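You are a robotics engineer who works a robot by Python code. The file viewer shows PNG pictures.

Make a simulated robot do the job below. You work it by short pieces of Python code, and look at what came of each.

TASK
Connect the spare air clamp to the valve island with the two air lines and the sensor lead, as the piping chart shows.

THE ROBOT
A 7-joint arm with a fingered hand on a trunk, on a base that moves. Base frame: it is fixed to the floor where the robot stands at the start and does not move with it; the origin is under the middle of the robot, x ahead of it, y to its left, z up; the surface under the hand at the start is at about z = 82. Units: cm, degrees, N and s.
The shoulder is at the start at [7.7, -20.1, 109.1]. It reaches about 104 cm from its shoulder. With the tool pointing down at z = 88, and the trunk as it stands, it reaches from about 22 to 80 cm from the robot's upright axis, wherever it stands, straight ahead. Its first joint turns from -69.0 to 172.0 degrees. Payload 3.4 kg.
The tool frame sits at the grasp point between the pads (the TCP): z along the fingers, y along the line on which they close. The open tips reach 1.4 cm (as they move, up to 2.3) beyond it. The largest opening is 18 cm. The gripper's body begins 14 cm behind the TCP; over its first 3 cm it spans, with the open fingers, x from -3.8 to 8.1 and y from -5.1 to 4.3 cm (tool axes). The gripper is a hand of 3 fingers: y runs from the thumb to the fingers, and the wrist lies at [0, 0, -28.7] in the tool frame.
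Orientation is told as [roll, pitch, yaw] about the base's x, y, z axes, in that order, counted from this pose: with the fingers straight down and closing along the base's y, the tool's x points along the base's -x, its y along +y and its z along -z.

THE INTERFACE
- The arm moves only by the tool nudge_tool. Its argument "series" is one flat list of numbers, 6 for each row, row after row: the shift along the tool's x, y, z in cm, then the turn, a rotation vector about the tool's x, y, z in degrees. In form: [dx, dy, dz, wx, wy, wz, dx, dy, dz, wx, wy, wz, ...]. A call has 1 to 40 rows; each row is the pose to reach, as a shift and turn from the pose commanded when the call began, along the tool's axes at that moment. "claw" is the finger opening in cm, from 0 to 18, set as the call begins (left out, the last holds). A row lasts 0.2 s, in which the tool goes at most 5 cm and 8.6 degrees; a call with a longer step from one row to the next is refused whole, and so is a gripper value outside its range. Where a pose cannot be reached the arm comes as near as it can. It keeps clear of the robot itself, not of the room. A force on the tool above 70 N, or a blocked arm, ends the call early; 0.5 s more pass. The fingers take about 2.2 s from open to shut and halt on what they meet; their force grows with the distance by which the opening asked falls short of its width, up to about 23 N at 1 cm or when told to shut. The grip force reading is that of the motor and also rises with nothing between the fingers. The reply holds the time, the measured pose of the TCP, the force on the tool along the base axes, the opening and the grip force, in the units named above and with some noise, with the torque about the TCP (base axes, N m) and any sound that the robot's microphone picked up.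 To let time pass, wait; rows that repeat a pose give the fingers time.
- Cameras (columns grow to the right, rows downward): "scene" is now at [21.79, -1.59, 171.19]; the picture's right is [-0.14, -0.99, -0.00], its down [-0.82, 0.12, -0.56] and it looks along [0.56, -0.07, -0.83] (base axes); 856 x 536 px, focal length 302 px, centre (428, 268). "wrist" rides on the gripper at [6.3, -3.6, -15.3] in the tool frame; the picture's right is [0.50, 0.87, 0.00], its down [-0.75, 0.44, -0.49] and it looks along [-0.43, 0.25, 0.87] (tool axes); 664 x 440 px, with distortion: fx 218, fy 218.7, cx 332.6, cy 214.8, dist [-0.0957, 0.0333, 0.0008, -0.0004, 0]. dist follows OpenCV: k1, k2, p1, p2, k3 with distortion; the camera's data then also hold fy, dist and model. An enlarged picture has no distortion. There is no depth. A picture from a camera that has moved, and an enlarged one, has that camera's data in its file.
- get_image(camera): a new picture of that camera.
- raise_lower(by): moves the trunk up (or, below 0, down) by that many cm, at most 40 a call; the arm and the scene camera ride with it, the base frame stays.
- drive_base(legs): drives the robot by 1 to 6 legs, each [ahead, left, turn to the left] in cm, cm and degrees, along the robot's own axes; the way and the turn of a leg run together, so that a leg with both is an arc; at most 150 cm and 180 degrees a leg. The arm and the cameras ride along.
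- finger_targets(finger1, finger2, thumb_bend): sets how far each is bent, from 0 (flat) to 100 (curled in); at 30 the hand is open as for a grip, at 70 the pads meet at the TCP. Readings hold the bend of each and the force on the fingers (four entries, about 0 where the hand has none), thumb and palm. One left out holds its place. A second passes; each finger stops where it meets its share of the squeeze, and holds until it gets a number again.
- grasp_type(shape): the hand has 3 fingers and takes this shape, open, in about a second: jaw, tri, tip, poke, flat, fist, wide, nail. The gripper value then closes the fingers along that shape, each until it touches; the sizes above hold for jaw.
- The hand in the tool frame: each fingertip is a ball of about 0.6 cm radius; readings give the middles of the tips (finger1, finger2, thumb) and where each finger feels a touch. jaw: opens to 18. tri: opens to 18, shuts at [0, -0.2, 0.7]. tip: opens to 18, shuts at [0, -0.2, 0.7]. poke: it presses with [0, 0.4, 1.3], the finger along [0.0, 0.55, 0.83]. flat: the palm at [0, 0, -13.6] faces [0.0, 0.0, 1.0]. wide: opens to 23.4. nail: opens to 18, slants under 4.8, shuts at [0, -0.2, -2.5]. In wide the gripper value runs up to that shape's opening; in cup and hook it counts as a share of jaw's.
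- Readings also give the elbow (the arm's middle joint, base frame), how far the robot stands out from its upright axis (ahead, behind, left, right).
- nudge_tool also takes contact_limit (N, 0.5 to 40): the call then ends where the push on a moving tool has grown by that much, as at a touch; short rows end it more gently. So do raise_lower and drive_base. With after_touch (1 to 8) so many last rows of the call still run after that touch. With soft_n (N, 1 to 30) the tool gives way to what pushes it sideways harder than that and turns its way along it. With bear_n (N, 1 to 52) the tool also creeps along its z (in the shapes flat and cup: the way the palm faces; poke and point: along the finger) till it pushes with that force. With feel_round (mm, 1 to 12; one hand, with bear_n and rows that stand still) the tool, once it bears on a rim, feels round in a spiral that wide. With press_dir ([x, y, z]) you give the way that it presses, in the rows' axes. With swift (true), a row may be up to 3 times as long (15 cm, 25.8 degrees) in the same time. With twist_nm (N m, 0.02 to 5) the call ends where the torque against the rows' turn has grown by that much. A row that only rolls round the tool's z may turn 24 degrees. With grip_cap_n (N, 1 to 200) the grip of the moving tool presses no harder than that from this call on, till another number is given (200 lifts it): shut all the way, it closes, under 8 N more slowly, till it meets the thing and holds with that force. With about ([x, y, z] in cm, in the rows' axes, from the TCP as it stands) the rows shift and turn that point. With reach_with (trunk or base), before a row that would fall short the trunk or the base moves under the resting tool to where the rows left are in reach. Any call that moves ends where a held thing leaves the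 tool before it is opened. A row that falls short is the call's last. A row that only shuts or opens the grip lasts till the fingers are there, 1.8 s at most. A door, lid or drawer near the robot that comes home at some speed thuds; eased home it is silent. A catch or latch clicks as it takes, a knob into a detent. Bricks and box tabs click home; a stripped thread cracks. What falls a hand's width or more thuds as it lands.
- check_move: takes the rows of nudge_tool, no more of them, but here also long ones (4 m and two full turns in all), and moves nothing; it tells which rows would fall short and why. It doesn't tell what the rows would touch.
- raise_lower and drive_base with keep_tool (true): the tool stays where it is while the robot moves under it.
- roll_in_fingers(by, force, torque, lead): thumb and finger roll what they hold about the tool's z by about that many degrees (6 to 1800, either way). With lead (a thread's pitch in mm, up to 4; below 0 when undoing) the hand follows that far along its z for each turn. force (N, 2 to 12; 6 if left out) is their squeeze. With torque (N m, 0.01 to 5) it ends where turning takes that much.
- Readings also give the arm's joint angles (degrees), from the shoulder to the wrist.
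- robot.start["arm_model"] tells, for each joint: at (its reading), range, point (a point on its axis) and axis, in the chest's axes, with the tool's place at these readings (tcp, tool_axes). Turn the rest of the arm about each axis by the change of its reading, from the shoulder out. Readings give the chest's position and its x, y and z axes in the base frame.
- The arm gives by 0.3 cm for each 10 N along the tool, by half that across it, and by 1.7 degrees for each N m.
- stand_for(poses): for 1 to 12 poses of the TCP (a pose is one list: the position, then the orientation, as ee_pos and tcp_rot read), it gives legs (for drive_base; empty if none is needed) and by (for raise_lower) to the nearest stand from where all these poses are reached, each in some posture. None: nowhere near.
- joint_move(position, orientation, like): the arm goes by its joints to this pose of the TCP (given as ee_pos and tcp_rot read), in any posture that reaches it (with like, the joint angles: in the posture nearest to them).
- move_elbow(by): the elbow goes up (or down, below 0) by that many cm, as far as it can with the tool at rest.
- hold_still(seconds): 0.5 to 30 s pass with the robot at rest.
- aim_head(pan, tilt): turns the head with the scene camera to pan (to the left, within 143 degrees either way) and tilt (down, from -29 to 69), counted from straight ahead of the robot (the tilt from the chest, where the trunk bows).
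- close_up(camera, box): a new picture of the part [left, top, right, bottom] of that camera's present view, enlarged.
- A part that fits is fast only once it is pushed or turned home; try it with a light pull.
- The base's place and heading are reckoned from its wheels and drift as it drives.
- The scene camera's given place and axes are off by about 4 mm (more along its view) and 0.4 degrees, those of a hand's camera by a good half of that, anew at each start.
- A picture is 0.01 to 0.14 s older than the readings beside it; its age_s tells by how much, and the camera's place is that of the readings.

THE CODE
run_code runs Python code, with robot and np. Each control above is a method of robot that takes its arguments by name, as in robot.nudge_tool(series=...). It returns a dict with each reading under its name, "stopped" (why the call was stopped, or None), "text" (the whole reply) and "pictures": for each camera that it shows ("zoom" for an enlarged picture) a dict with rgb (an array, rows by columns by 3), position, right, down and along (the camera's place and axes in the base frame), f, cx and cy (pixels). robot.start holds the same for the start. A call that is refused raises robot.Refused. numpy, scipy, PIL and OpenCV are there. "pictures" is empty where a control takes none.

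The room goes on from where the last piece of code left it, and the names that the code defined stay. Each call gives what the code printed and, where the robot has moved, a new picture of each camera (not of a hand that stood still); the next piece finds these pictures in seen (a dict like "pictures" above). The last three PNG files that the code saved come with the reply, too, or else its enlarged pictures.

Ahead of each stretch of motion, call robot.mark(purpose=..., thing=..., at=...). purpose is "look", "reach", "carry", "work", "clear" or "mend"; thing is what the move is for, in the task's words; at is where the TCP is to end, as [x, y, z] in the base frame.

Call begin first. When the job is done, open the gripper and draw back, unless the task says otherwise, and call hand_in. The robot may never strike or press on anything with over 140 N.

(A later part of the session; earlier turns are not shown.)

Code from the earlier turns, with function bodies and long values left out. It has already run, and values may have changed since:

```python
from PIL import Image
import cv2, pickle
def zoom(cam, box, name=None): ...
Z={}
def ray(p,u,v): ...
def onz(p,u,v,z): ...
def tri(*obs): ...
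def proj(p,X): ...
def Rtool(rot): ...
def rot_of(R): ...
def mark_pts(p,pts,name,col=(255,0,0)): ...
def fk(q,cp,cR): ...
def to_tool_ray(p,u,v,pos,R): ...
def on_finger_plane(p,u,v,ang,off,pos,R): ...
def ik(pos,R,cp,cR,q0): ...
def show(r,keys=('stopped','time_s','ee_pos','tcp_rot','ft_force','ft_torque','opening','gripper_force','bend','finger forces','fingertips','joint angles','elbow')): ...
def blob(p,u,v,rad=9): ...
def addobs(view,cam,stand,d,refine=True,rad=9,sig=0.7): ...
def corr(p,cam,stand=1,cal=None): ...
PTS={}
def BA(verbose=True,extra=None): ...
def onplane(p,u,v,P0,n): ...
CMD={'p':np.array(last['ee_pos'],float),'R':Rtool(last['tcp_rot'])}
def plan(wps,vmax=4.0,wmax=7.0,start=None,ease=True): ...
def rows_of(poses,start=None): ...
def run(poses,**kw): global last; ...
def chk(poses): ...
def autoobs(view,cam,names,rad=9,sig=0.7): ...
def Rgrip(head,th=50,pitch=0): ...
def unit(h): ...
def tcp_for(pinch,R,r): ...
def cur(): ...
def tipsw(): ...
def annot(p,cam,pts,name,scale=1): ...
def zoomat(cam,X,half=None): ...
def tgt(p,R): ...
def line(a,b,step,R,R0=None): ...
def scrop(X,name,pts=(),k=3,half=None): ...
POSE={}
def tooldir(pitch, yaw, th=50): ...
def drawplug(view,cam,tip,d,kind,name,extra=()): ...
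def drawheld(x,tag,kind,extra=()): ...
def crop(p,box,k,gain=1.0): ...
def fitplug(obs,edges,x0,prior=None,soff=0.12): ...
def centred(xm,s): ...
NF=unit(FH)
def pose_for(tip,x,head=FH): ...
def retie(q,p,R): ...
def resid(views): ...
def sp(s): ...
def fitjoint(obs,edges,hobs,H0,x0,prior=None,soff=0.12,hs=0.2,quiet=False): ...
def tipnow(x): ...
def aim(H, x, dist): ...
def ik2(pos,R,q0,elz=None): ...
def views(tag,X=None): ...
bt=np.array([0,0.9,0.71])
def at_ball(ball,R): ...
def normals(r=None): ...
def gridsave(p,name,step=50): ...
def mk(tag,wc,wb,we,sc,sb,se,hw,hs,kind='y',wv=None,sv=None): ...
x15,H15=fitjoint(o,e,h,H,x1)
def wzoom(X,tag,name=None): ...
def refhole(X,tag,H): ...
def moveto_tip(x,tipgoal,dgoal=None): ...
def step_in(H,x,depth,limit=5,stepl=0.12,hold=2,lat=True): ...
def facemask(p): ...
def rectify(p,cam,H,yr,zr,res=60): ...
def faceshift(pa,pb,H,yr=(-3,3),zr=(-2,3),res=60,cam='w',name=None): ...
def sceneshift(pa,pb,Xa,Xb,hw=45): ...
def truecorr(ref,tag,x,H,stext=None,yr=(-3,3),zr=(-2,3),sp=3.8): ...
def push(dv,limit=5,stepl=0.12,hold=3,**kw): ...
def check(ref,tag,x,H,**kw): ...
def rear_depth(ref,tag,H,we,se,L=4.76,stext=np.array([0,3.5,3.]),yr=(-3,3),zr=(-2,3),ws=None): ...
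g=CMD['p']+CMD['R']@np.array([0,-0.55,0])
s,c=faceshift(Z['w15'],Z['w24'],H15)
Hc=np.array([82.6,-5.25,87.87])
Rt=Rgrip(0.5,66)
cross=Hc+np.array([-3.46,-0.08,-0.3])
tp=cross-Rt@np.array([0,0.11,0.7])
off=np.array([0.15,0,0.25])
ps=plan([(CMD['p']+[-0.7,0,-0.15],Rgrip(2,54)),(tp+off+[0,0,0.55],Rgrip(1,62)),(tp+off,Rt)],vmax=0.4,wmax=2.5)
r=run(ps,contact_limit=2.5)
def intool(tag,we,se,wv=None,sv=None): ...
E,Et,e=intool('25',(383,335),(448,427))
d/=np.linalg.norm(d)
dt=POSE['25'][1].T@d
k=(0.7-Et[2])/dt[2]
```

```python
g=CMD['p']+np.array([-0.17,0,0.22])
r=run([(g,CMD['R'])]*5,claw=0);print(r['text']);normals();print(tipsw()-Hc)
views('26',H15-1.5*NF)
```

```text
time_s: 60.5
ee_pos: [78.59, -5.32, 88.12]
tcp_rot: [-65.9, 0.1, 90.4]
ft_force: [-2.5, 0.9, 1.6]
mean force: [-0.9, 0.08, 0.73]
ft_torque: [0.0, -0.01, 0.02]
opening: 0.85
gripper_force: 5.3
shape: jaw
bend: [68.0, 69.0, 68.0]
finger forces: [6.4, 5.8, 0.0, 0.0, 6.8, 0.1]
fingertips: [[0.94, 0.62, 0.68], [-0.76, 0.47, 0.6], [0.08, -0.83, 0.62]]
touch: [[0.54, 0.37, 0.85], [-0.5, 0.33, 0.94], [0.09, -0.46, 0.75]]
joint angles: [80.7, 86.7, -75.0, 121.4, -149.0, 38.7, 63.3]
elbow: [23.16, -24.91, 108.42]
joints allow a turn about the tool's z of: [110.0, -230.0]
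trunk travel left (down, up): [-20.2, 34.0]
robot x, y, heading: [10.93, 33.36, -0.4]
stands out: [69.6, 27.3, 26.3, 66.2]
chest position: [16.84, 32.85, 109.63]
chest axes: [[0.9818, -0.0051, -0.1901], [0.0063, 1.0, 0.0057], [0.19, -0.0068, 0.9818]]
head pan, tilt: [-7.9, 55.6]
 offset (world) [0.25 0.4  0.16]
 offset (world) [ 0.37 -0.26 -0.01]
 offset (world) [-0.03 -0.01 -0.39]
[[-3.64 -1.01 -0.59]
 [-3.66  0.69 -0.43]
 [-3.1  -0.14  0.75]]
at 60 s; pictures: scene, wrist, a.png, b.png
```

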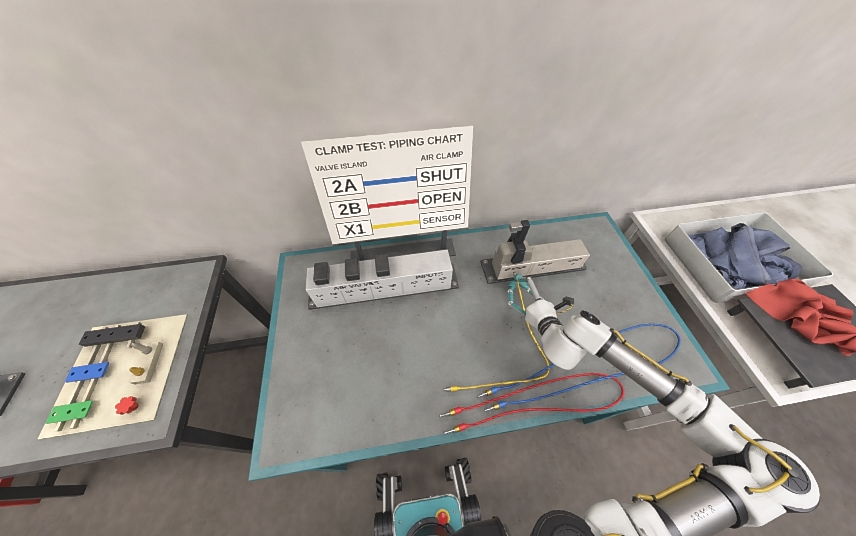

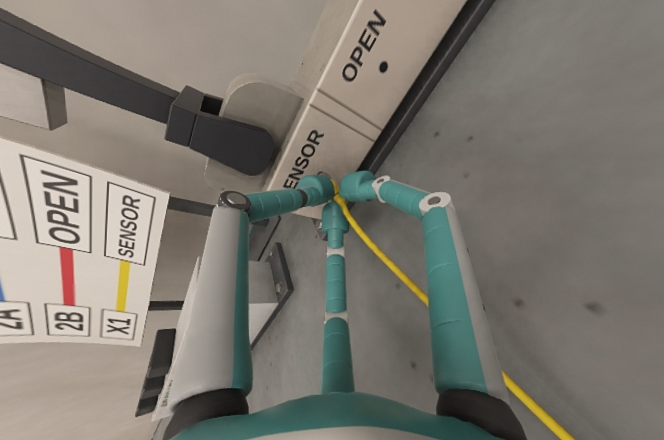

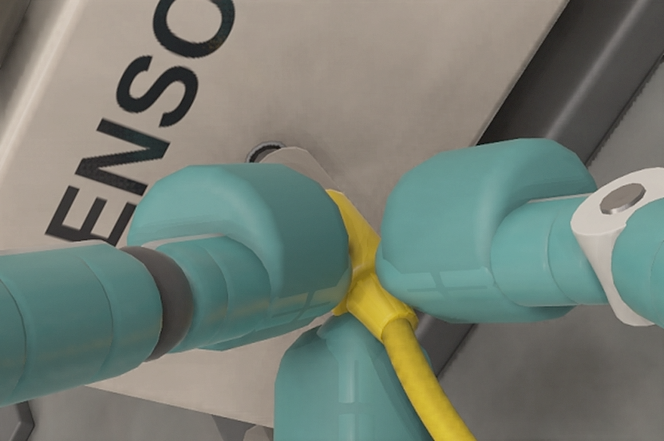

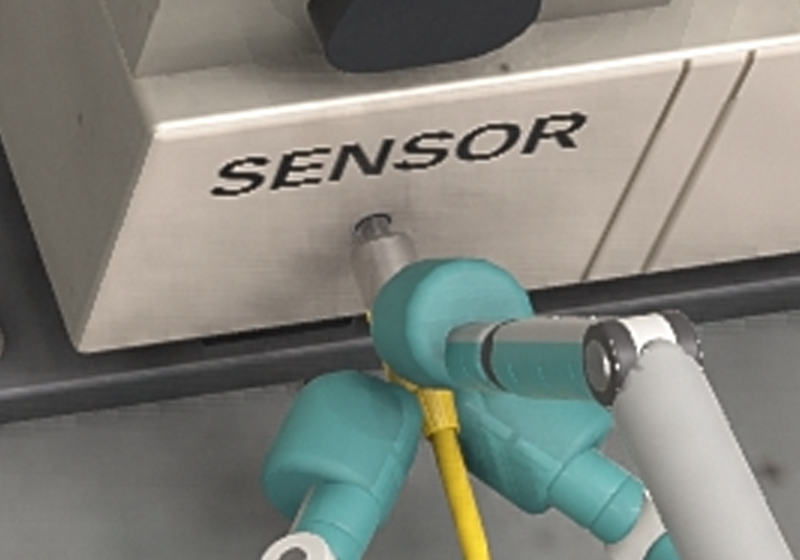

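```python
robot.mark(purpose='work',thing='sensor lead into SENSOR',at=list(cur()[0]+[0.6,0,0.25]))
r=push([0.25,0.03,0.25],limit=12,stepl=0.12,hold=0)
r=push([0.75,0.01,0.08],limit=13,stepl=0.1);normals();print(r['text'])
views('27',H15-1.5*NF)
```

```text
stopped None | F [-4.5, 0.5, -0.8] | fingers [5.4, 5.7, 0.0, 0.0, 4.1, 0.0] [[0.94, 0.62, 0.68], [-0.78, 0.61, 0.65], [-0.01, -0.68, 0.69]]
stopped None | F [-15.78, -0.15, -0.23] | fingers [16.2, 13.8, 0.0, 0.0, 9.4, 0.0] [[0.9, 0.77, 0.64], [-0.78, 0.62, 0.6], [-0.09, -0.36, 0.47]]
 offset (world) [ 0.17  0.28 -0.04]
 offset (world) [ 0.19 -0.24 -0.02]
 offset (world) [ 0.12  0.01 -0.32]
time_s: 64.1
ee_pos: [78.84, -5.29, 88.22]
tcp_rot: [-65.4, 0.2, 90.3]
ft_force: [-15.8, -0.5, -0.4]
mean force: [-15.78, -0.15, -0.23]
ft_torque: [-0.02, 0.13, -0.03]
opening: 0.98
gripper_force: 12.8
shape: jaw
bend: [68.0, 68.0, 69.0]
finger forces: [16.2, 13.8, 0.0, 0.0, 9.4, 0.0]
fingertips: [[0.9, 0.77, 0.64], [-0.78, 0.62, 0.6], [-0.09, -0.36, 0.47]]
touch: [[0.62, 0.74, 0.81], [-0.54, 0.56, 0.78], [-0.1, -0.12, 0.71]]
joint angles: [80.8, 86.0, -74.7, 120.3, -147.4, 39.0, 61.8]
elbow: [23.72, -25.14, 108.34]
joints allow a turn about the tool's z of: [110.0, -230.0]
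trunk travel left (down, up): [-20.2, 34.0]
robot x, y, heading: [10.92, 33.36, -0.4]
stands out: [69.7, 27.3, 26.3, 66.2]
chest position: [16.63, 32.78, 109.57]
chest axes: [[0.9821, -0.0051, -0.1884], [0.0063, 1.0, 0.0059], [0.1884, -0.007, 0.9821]]
head pan, tilt: [-7.9, 55.6]
at 64 s; pictures: scene, wrist, a.png, b.png
```

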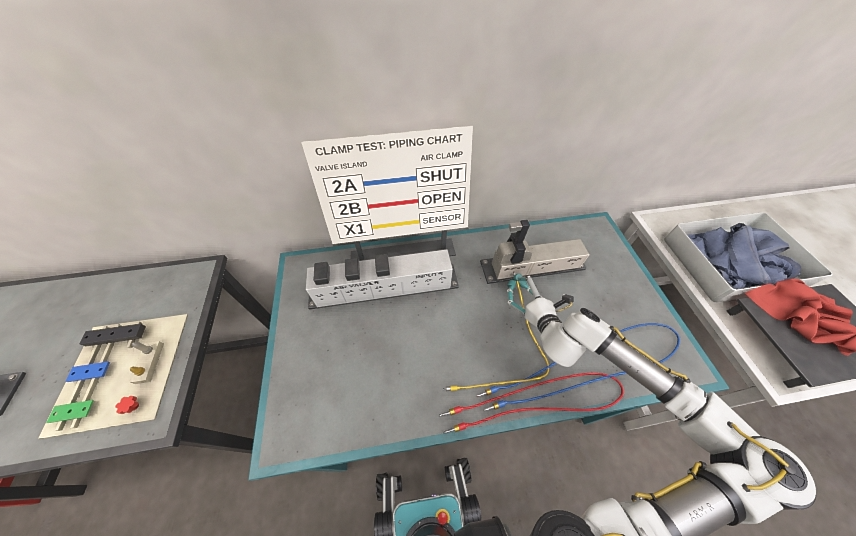

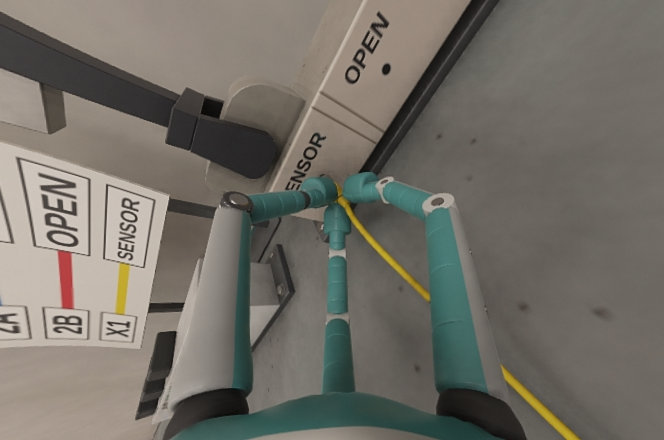

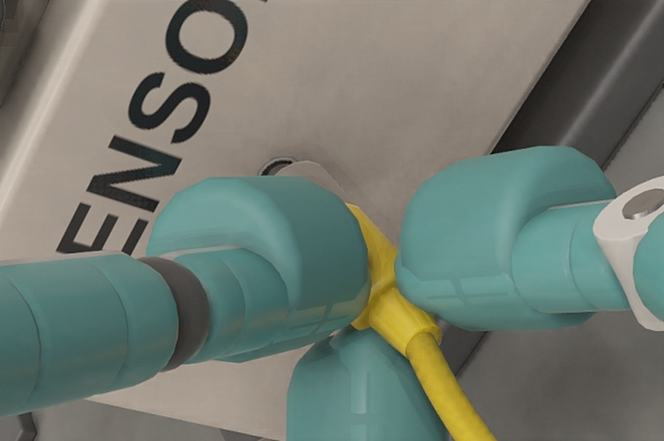

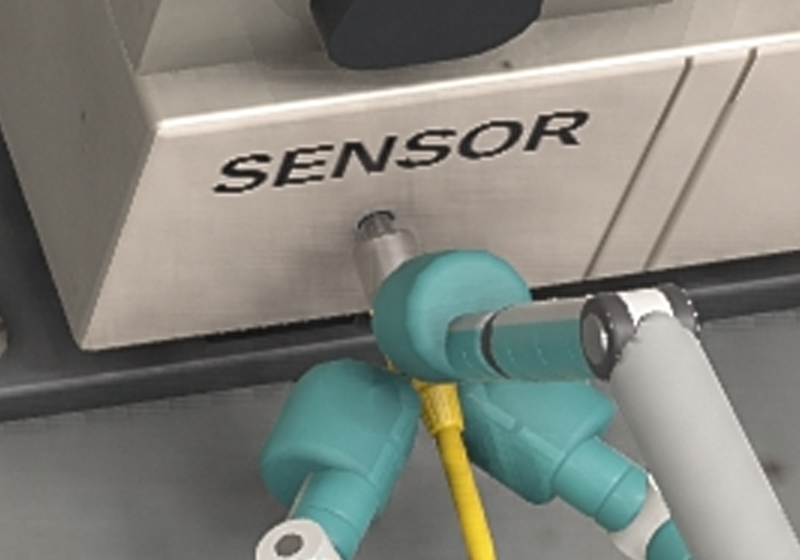

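```python
r=push([-0.1,0.04,0.42],limit=None,stepl=0.1);normals();print(r['ft_torque'],r['ee_pos'])
views('28',H15-1.5*NF)
```

```text
stopped None | F [-12.97, -0.94, -1.27] | fingers [9.5, 7.5, 0.0, 0.0, 2.0, 0.1] [[0.99, 0.82, 0.63], [-0.79, 0.68, 0.74], [0.08, -0.51, 0.71]]
 offset (world) [0.21 0.32 0.  ]
 offset (world) [ 0.05 -0.23  0.01]
 offset (world) [ 0.02  0.11 -0.34]
[0.0, 0.12, -0.01] [78.86, -5.2, 88.76]
at 66 s; pictures: scene, wrist, a.png, b.png
```

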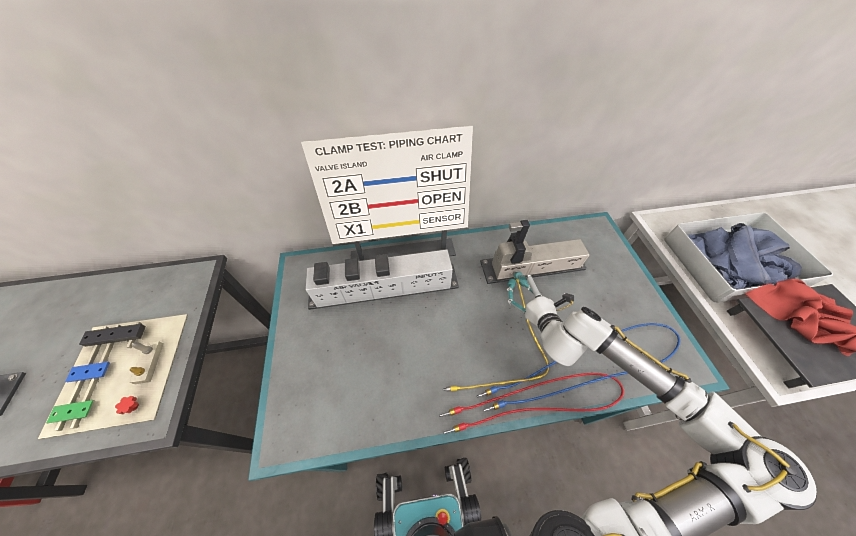

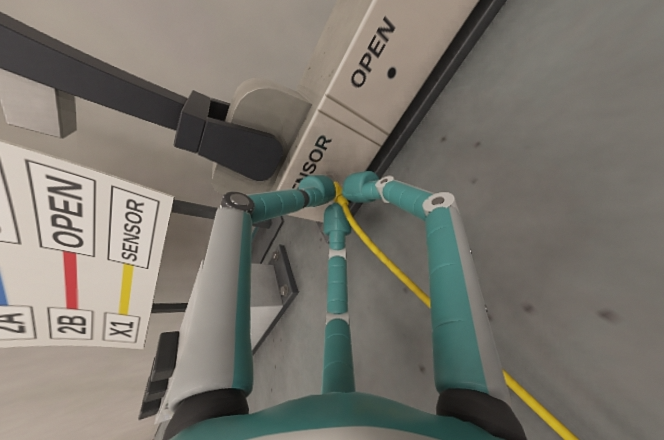

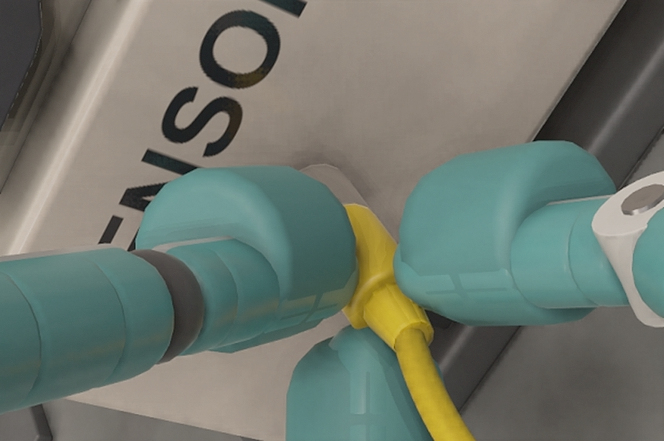

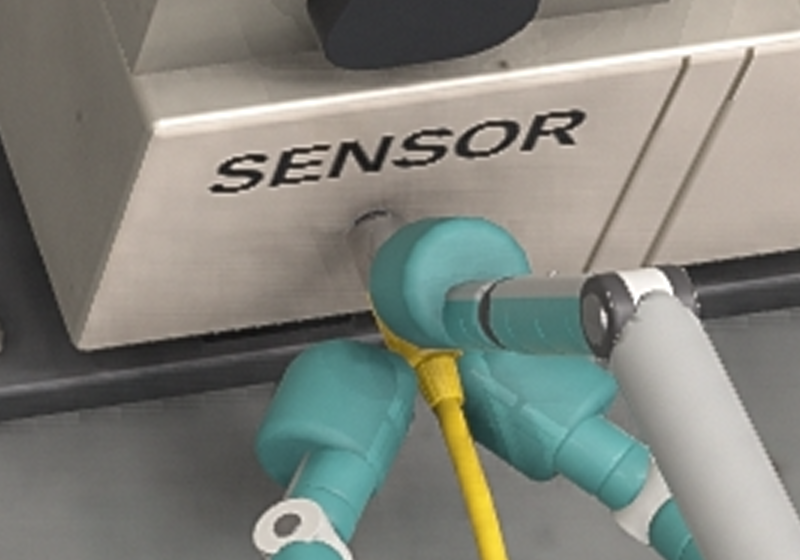

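```python
rear_depth('15','28',H15,(415,336),(451,402),ws=faceshift(Z['w15'],Z['w28'],H15)[0])
r=push([0.45,-0.03,-0.05],limit=9,stepl=0.1);normals();print(r['ft_torque'],r['ee_pos'])
views('29',H15-1.5*NF)
```

```text
28 rear-hole [-4.02 -0.15  0.03] [0.03, 0.03] depth 0.74 1 0.97
stopped None | F [-13.96, -0.53, 0.29] | fingers [20.0, 16.6, 0.0, 0.0, 8.0, 0.0] [[0.89, 0.94, 0.58], [-0.8, 0.69, 0.57], [-0.08, -0.33, 0.4]]
heard: snap
 offset (world) [0.34 0.28 0.1 ]
 offset (world) [ 0.18 -0.26 -0.14]
 offset (world) [ 0.12 -0.15 -0.48]
[-0.01, 0.2, -0.09] [79.35, -5.22, 88.9]
at 69 s; pictures: scene, wrist, a.png, b.png
```

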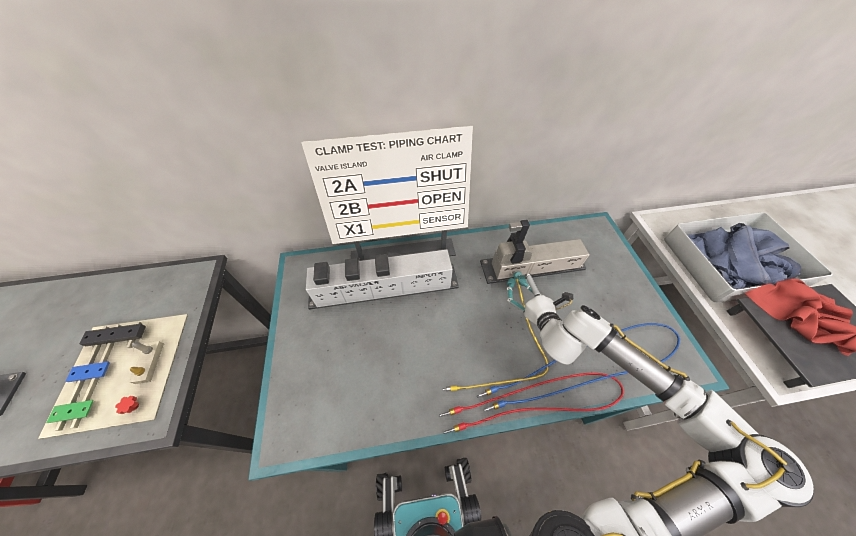

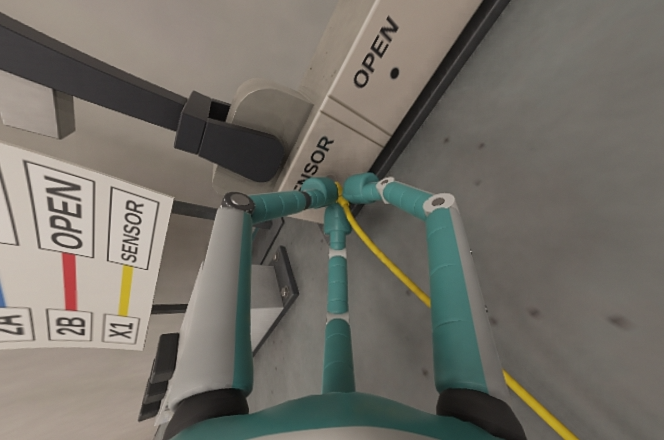

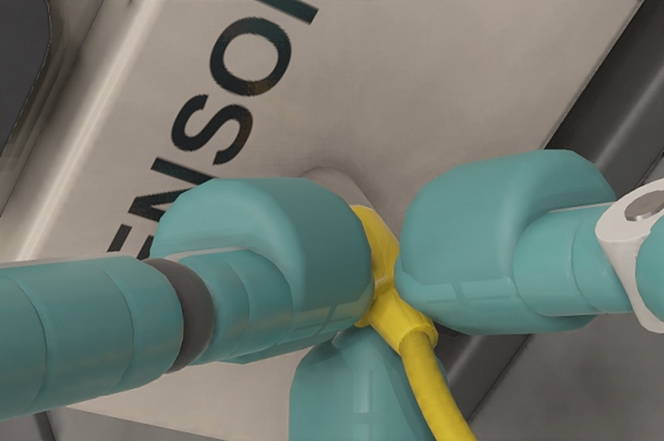

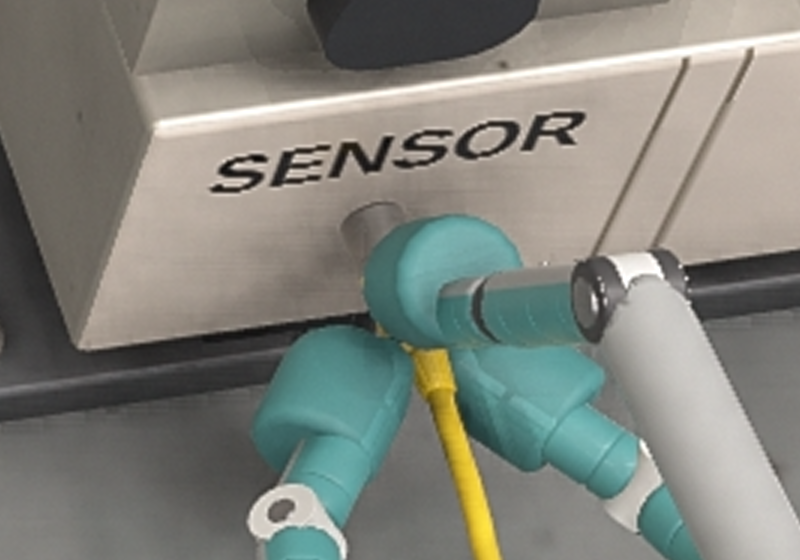

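```python
r=push([-1.1,0,-0.2],limit=None,stepl=0.2);normals();print(r['ee_pos'])
views('30',H15-1.5*NF)
```

```text
stopped None | F [0.32, -0.93, 2.99] | fingers [0.1, 0.0, 0.1, 0.0, 0.1, 0.0] [[0.54, 0.09, 0.52], [-0.72, -0.31, 0.52], [-0.04, 0.12, 0.36]]
[78.78, -5.28, 88.66]
at 71 s; pictures: scene, wrist, a.png, b.png
```

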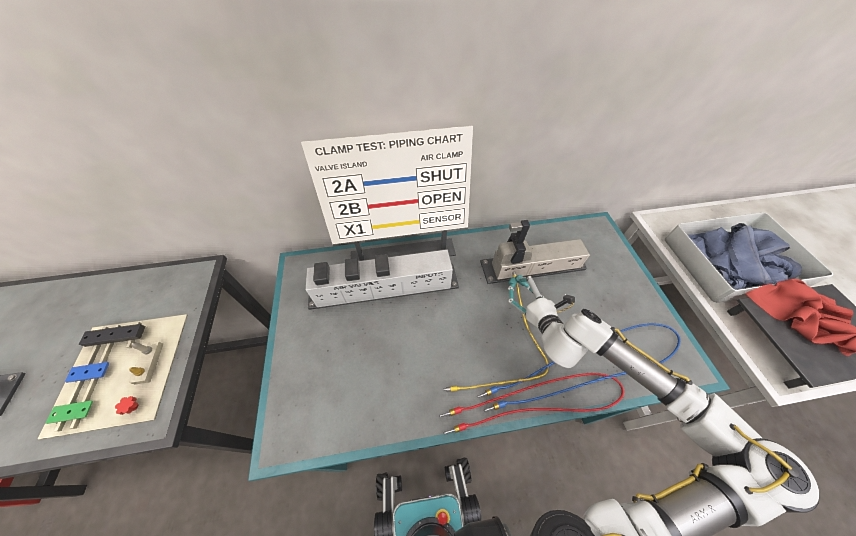

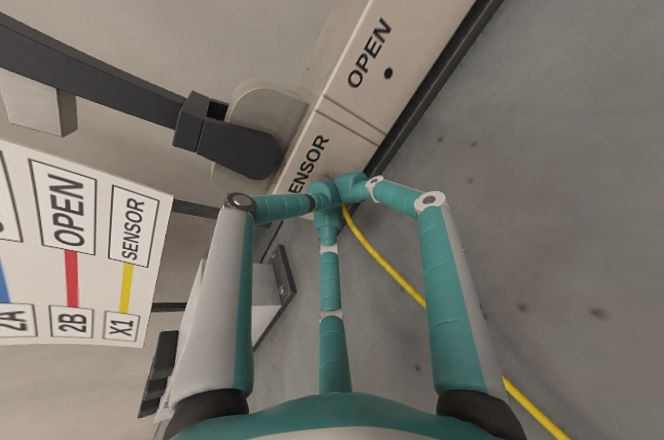

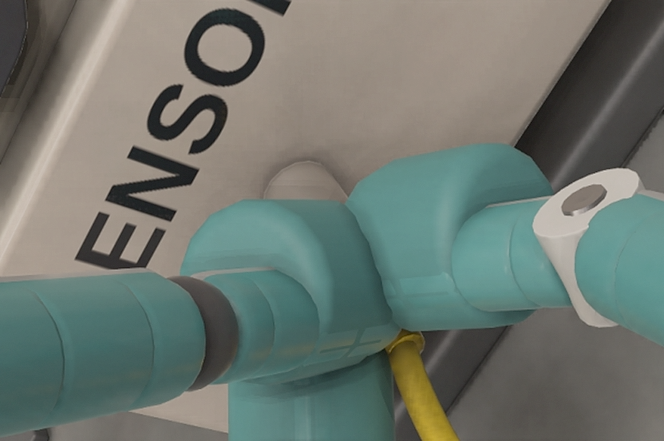

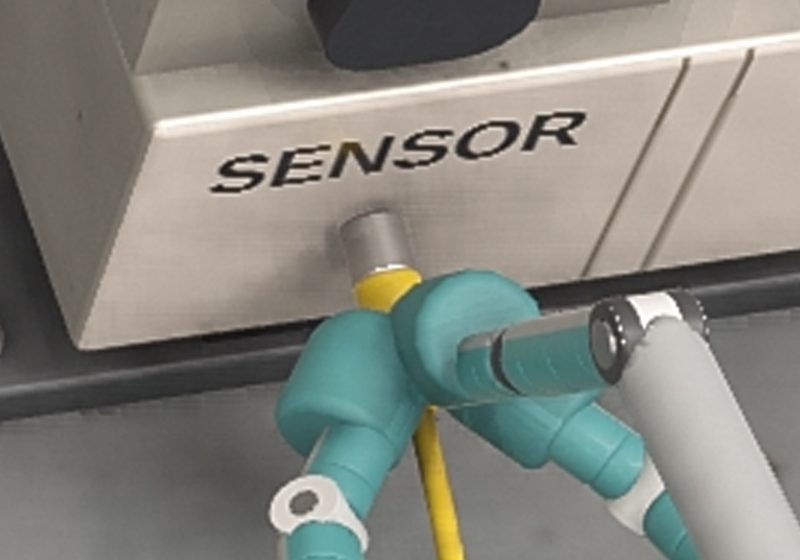

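```python
robot.mark(purpose='clear',thing='sensor lead',at=list(cur()[0]+[-0.3,0,0.8]))
g=CMD['p']+np.array([-0.3,0,0.8])
r=run(line(CMD['p'],g,0.4,CMD['R'])+[(g,CMD['R'])],claw=2.4);show(r);print(tipsw()-Hc)
views('31',H15-1.5*NF)
```

```text
stopped : None
time_s : 72.2
ee_pos : [78.35, -5.3, 89.3]
tcp_rot : [-65.8, 0.2, 90.3]
ft_force : [0.7, 0.4, -0.2]
ft_torque : [0.01, 0.01, 0.0]
opening : 2.5
gripper_force : 0.0
bend : [65.0, 64.0, 64.0]
finger forces : [0.1, 0.0, 0.0, 0.1, 0.0, 0.0]
fingertips : [[1.52, 0.92, 0.67], [-1.62, 0.88, 0.6], [0.06, -1.9, 0.68]]
joint angles : [80.9, 87.2, -73.5, 121.7, -146.4, 39.3, 61.3]
elbow : [23.25, -25.22, 108.68]
[[-4.01 -1.57  0.32]
 [-4.07  1.57  0.38]
 [-2.85 -0.1   2.88]]
at 72 s; pictures: scene, wrist, a.png, b.png
```

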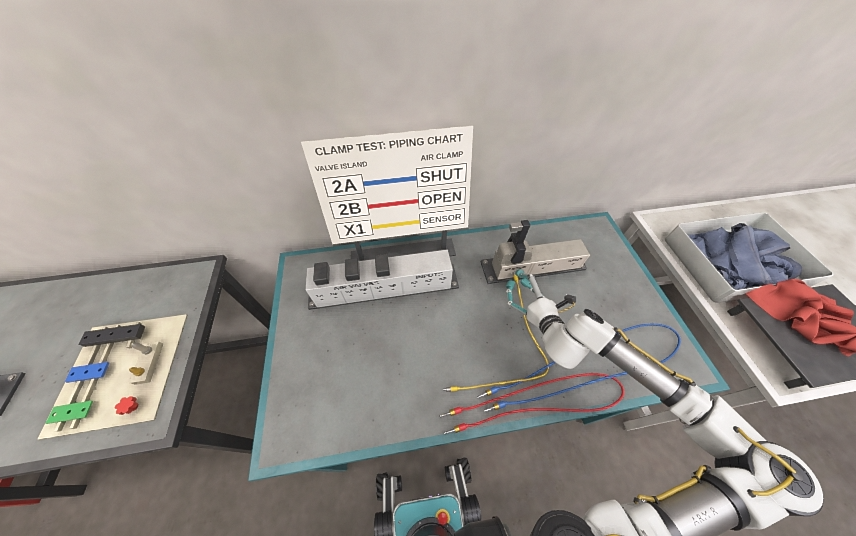

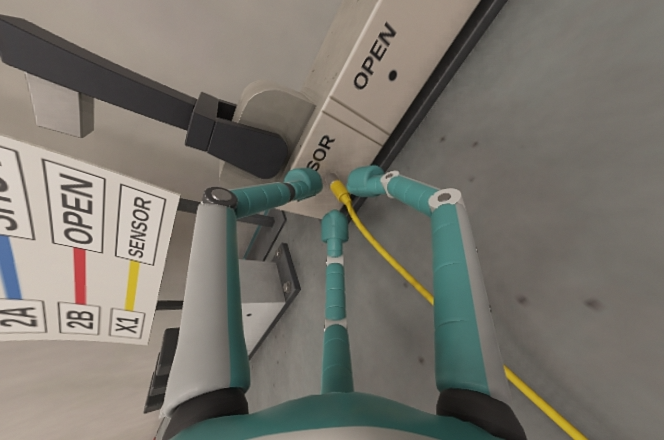

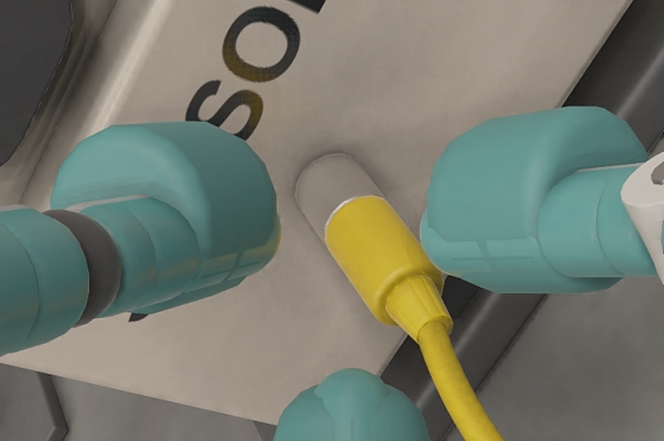

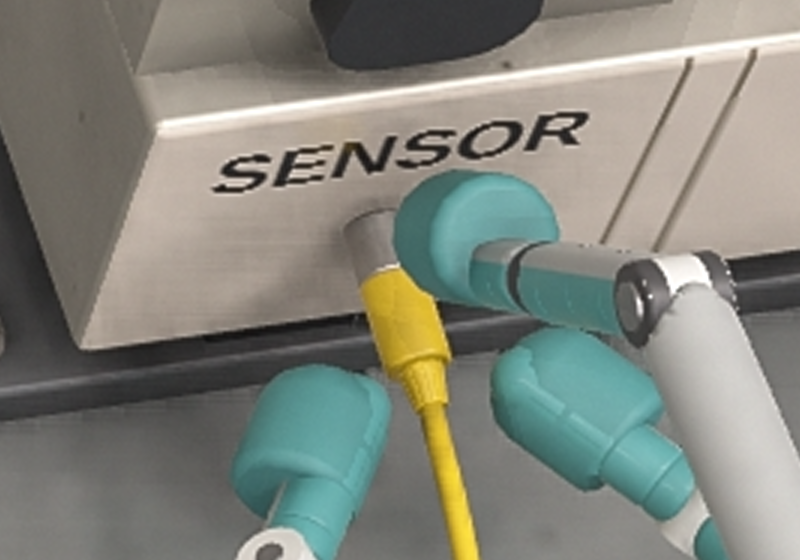

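```python
for t,we,se in [('29',(420,341),(440,392)),('31',(435,331),(431,406))]:
    ws,c=faceshift(Z['w15'],Z['w'+t],H15);print(ws,c);rear_depth('15',t,H15,we,se,ws=ws)
ims=[]
for t in ('28','29','30','31'):
    ims.append(Z['s'+t]['rgb'][180:440,320:480])
Image.fromarray(cv2.resize(np.hstack(ims),None,fx=2,fy=2,interpolation=cv2.INTER_CUBIC)).save('a.png')
Image.fromarray(crop(Z['w31'],(270,130,480,360),3,1.2)['rgb']).save('b.png')
```

```text
[-0.02  0.12] 0.9660355448722839
29 rear-hole [-3.72 -0.07 -0.02] [0.01, 0.01] depth 1.04 1 0.98
[-0.03 -0.07] 0.7262194752693176
31 rear-hole [-3.79  0.1  -0.37] [0.03, 0.03] depth 0.95 1 0.99
at 72 s; pictures: a.png, b.png
```

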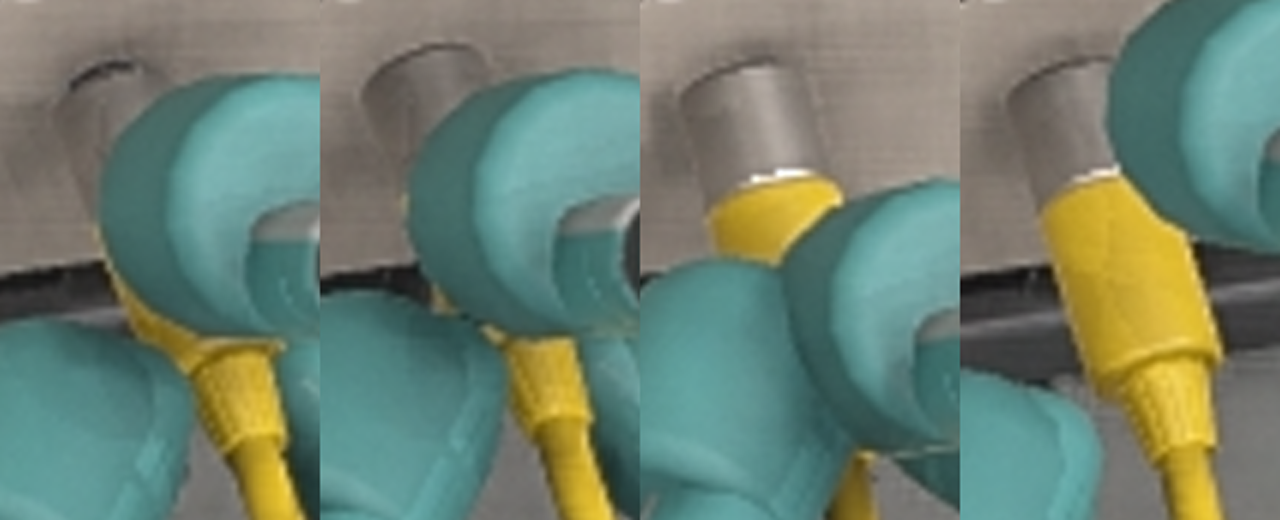

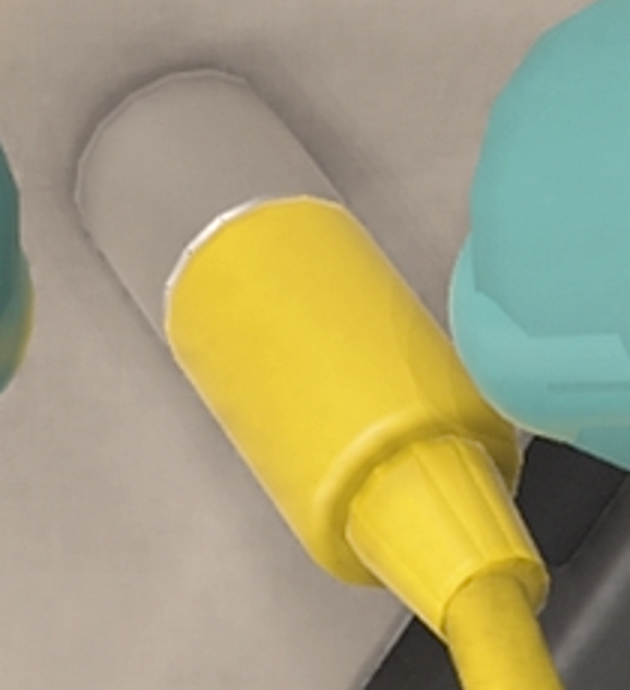

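```python
E,Et,e=intool('31',(435,331),(431,406));print(E-Hc,e)
d=np.array([3.79,-0.1,0.37]);d/=np.linalg.norm(d)
cross=E+d*(4.76-3.1);p,R=cur()
dv=cross+[0,0,0.05]-(p+R@np.array([0,0.15,0.7]));print(dv)
g=CMD['p']+dv
ps=plan([(CMD['p']+dv*[0.7,1,0.3],CMD['R']),(g,CMD['R'])],vmax=0.5)
robot.mark(purpose='reach',thing='sensor lead',at=list(p+dv))
r=run(ps,contact_limit=3);print(r['stopped'])
if not r['stopped']:
    r=run([(g,CMD['R'])]*5,claw=0);print(r['mean force'],r['finger forces'],r['fingertips']);normals()
views('32',H15-1.5*NF)
```

```text
[-3.8   0.07 -0.42] [0.04, 0.04]
[ 1.53  0.07 -1.22]
None
[0.96, -0.37, 0.9] [20.4, 18.8, 0.1, 0.1, 21.2, 0.0] [[0.85, 0.56, 0.72], [-0.84, 0.51, 0.66], [-0.01, -0.9, 0.65]]
 offset (world) [-0.04  0.31  0.17]
 offset (world) [ 0.05 -0.4   0.16]
 offset (world) [-0.1  -0.01 -0.25]
at 76 s; pictures: scene, wrist, a.png, b.png
```

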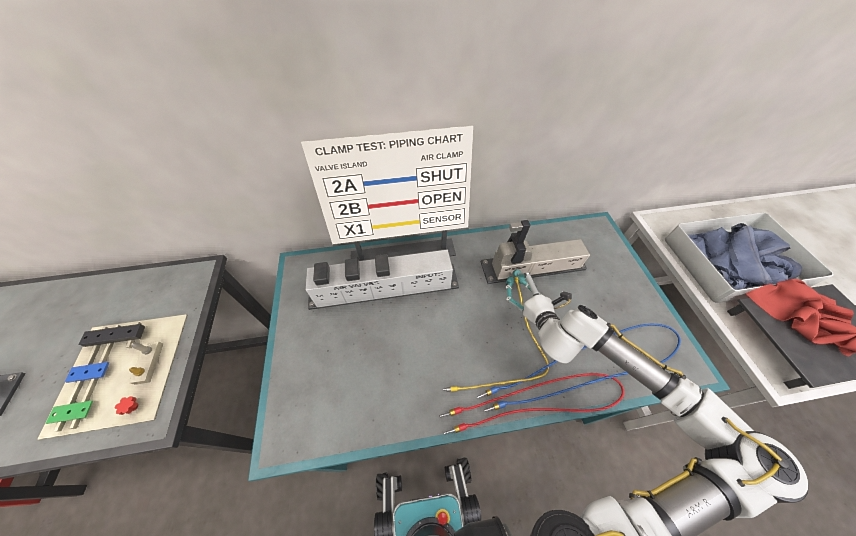

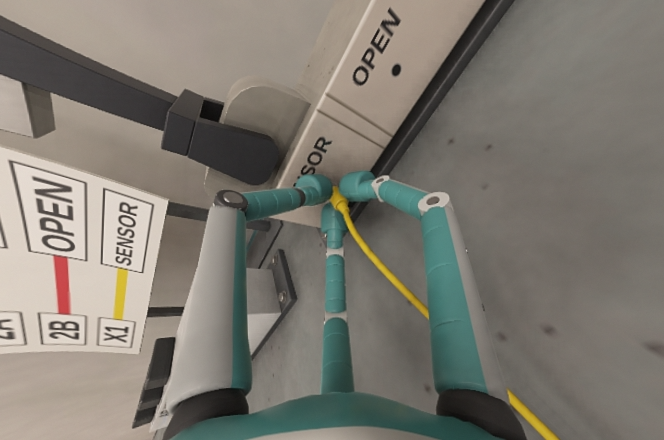

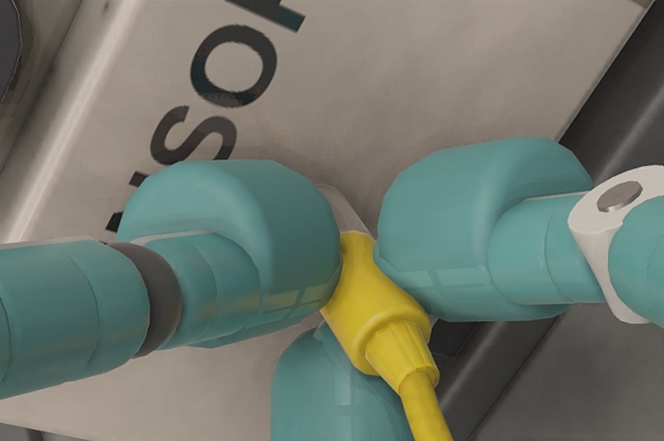

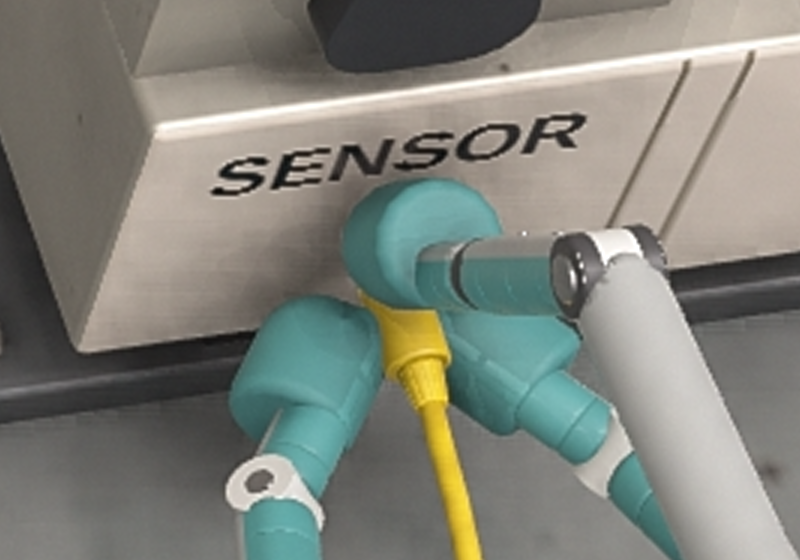

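```python
robot.mark(purpose='work',thing='sensor lead into SENSOR',at=list(cur()[0]+[0.2,0,0.3]))
r=push([0.85,-0.08,0.4],limit=15,stepl=0.15);print(r['ft_torque'],r['ee_pos']);F=r.get('mean force',r['ft_force'])[0]
views('33',H15-1.5*NF);Image.open('b.png').save('c.png')
r=push([-1.15,0,-0.1],limit=None,stepl=0.25);print(r['ft_torque'],r['ee_pos'])
views('34',H15-1.5*NF)
```

```text
stopped None | F [-10.81, 0.02, -0.35] | fingers [24.1, 22.8, 0.0, 0.0, 19.4, 0.0] [[0.87, 0.52, 0.63], [-0.76, 0.64, 0.64], [-0.08, -0.64, 0.55]]
[0.0, 0.03, -0.02] [80.29, -5.2, 88.4]
stopped None | F [8.11, 0.05, -1.16] | fingers [21.9, 19.5, 0.0, 0.0, 17.8, 0.0] [[0.92, 0.51, 0.71], [-0.71, 0.52, 0.64], [0.02, -0.88, 0.55]]
[-0.02, -0.01, 0.03] [80.04, -5.31, 88.47]
at 80 s; pictures: scene, wrist, c.png, a.png, b.png
```

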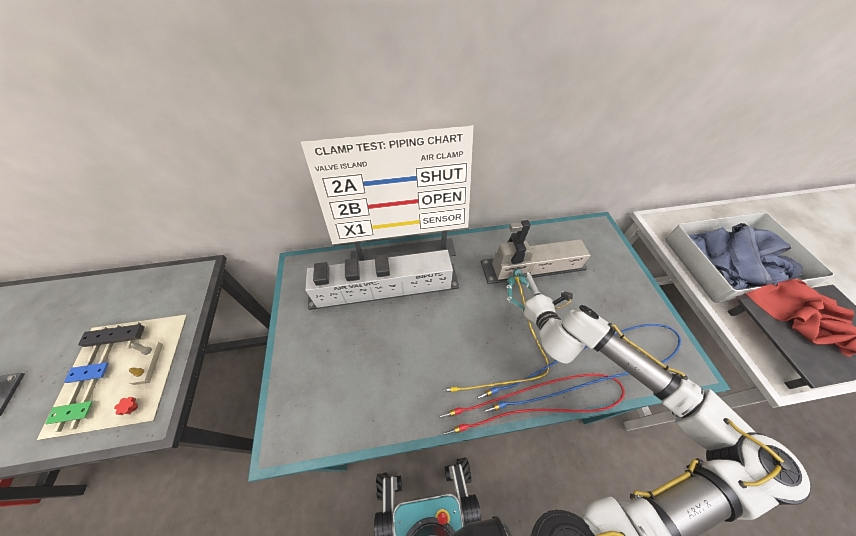

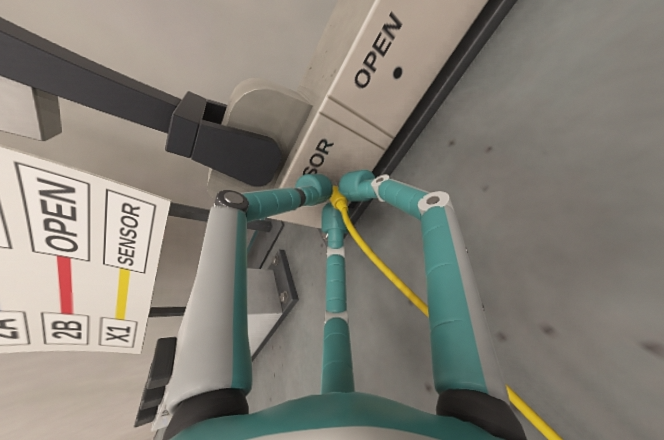

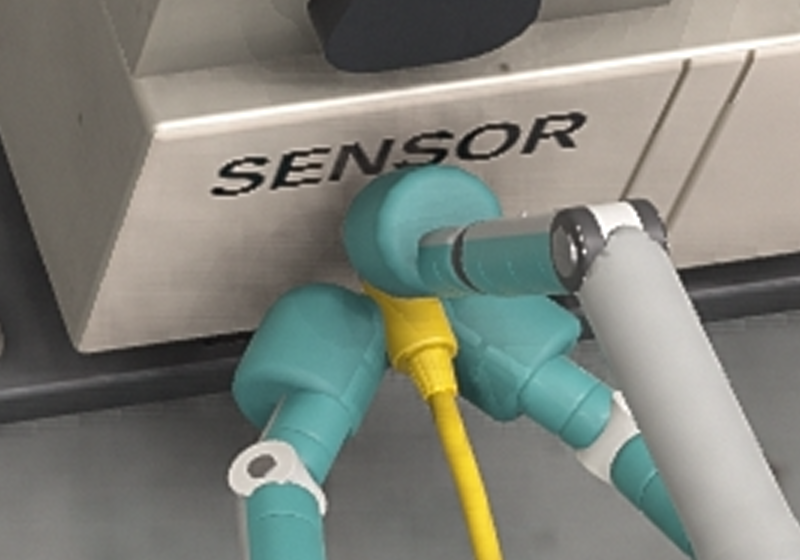

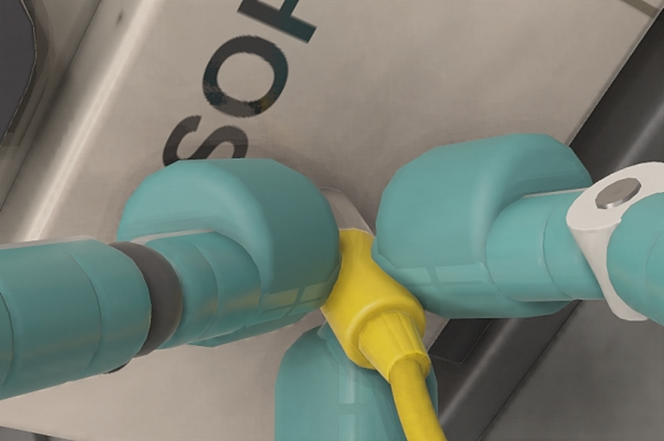

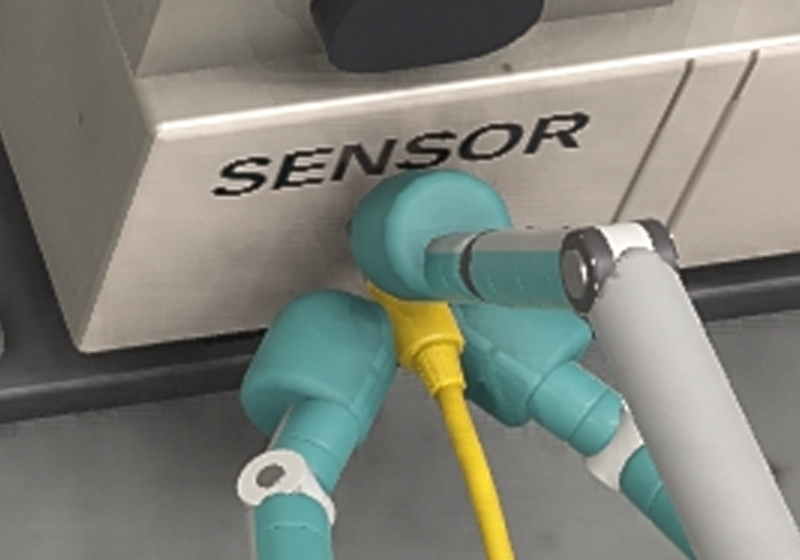

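```python
Z['s35']=zoom('scene',[425,355,565,445],'a.png')
q=corr(Z['s35'],'s')
for n in ('y2t','b1t','b2t','r1t','r2t'): print(n,proj(q,PTS[n]))
```

```text
y2t [120.33 208.93]
b1t [318.59 249.74]
b2t [364.44 336.66]
r1t [ 99.01 369.52]
r2t [124.18 470.69]
at 80 s; pictures: a.png
```

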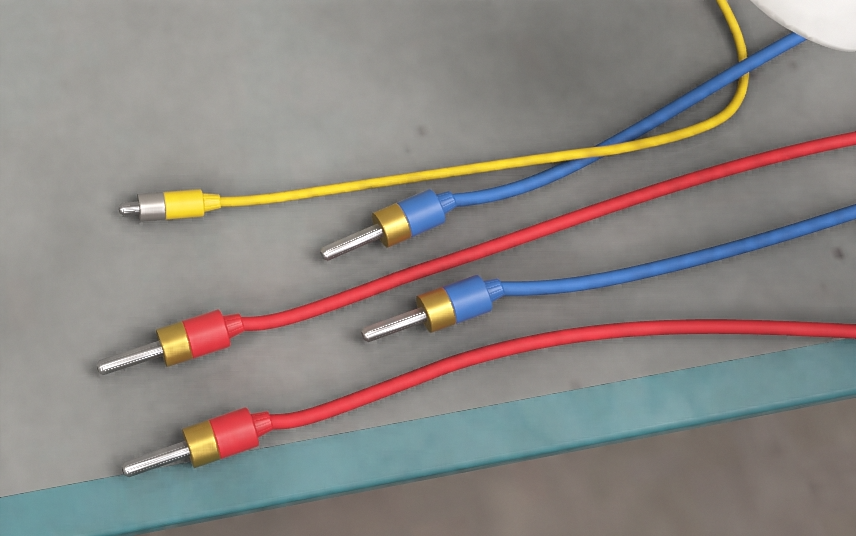

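```python
def lying(view,tip,rear,z):
    q=corr(Z[view],view[0]);T=onz(q,tip[0]+.5,tip[1]+.5,z);E=onz(q,rear[0]+.5,rear[1]+.5,z);d=T-E
    print('tip',T,'rear',E,'len %.2f'%np.linalg.norm(d),'heading %.1f'%np.degrees(np.arctan2(d[1],d[0])));return T,E,np.degrees(np.arctan2(d[1],d[0]))
T,E,head=lying('s35',(120,209.5),(220,202),82.55)
Rg=Rgrip(head,49);ball=T-unit(head)*3.5;ball[2]=82.70
hov=ball+[0,0,1.8]-Rg@bt
robot.mark(purpose='clear',thing='sensor lead',at=list(cur()[0]+[-2,0,4]))
c=CMD['p']+[0.35,0,-0.1]
r=run([(c,CMD['R'])]*3,claw=2.35);print(r['opening'],r['finger forces'])
ps=plan([(c+[-0.6,0,2.5],Rgrip(0.5,64)),(c+[-4,1.5,6],Rgrip(10,58)),([62,15,93],Rgrip(58,50)),(hov+[0.5,-0.3,2.5],Rgrip(head-3,49)),(hov,Rg)],vmax=3.5,wmax=6.5)
print(len(ps));chk(ps)
robot.mark(purpose='reach',thing='sensor lead',at=list(hov-[0,0,1.8]))
r=run(ps);show(r);print(tipsw())
views('36',ball)
```

```text
tip [51.09 24.04 82.55] rear [50.7  19.37 82.55] len 4.68 heading 85.2
2.32 [0.0, 0.0, 0.0, 0.1, 0.0, 0.0]
17
every row is in reach
fingertips at the last pose, as now bent (base frame): [[52.0, 20.4, 84.6], [48.9, 20.6, 84.7], [50.5, 22.2, 86.6]]
stopped : None
time_s : 85.1
ee_pos : [50.32, 20.67, 85.72]
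tcp_rot : [-49.4, 0.0, 175.3]
ft_force : [-0.5, 1.0, 0.7]
ft_torque : [-0.01, -0.01, 0.0]
opening : 2.27
gripper_force : 0.1
bend : [65.0, 65.0, 65.0]
finger forces : [0.0, 0.0, 0.0, 0.0, 0.0, 0.0]
fingertips : [[1.62, 0.95, 0.67], [-1.48, 0.84, 0.67], [-0.09, -1.81, 0.67]]
joint angles : [70.6, 87.9, -74.9, 128.3, -55.9, 49.0, -65.7]
elbow : [22.4, -25.04, 108.14]
[[51.93 20.43 84.56]
 [48.84 20.75 84.65]
 [50.37 22.36 86.66]]
at 85 s; pictures: scene, wrist, a.png, b.png
```

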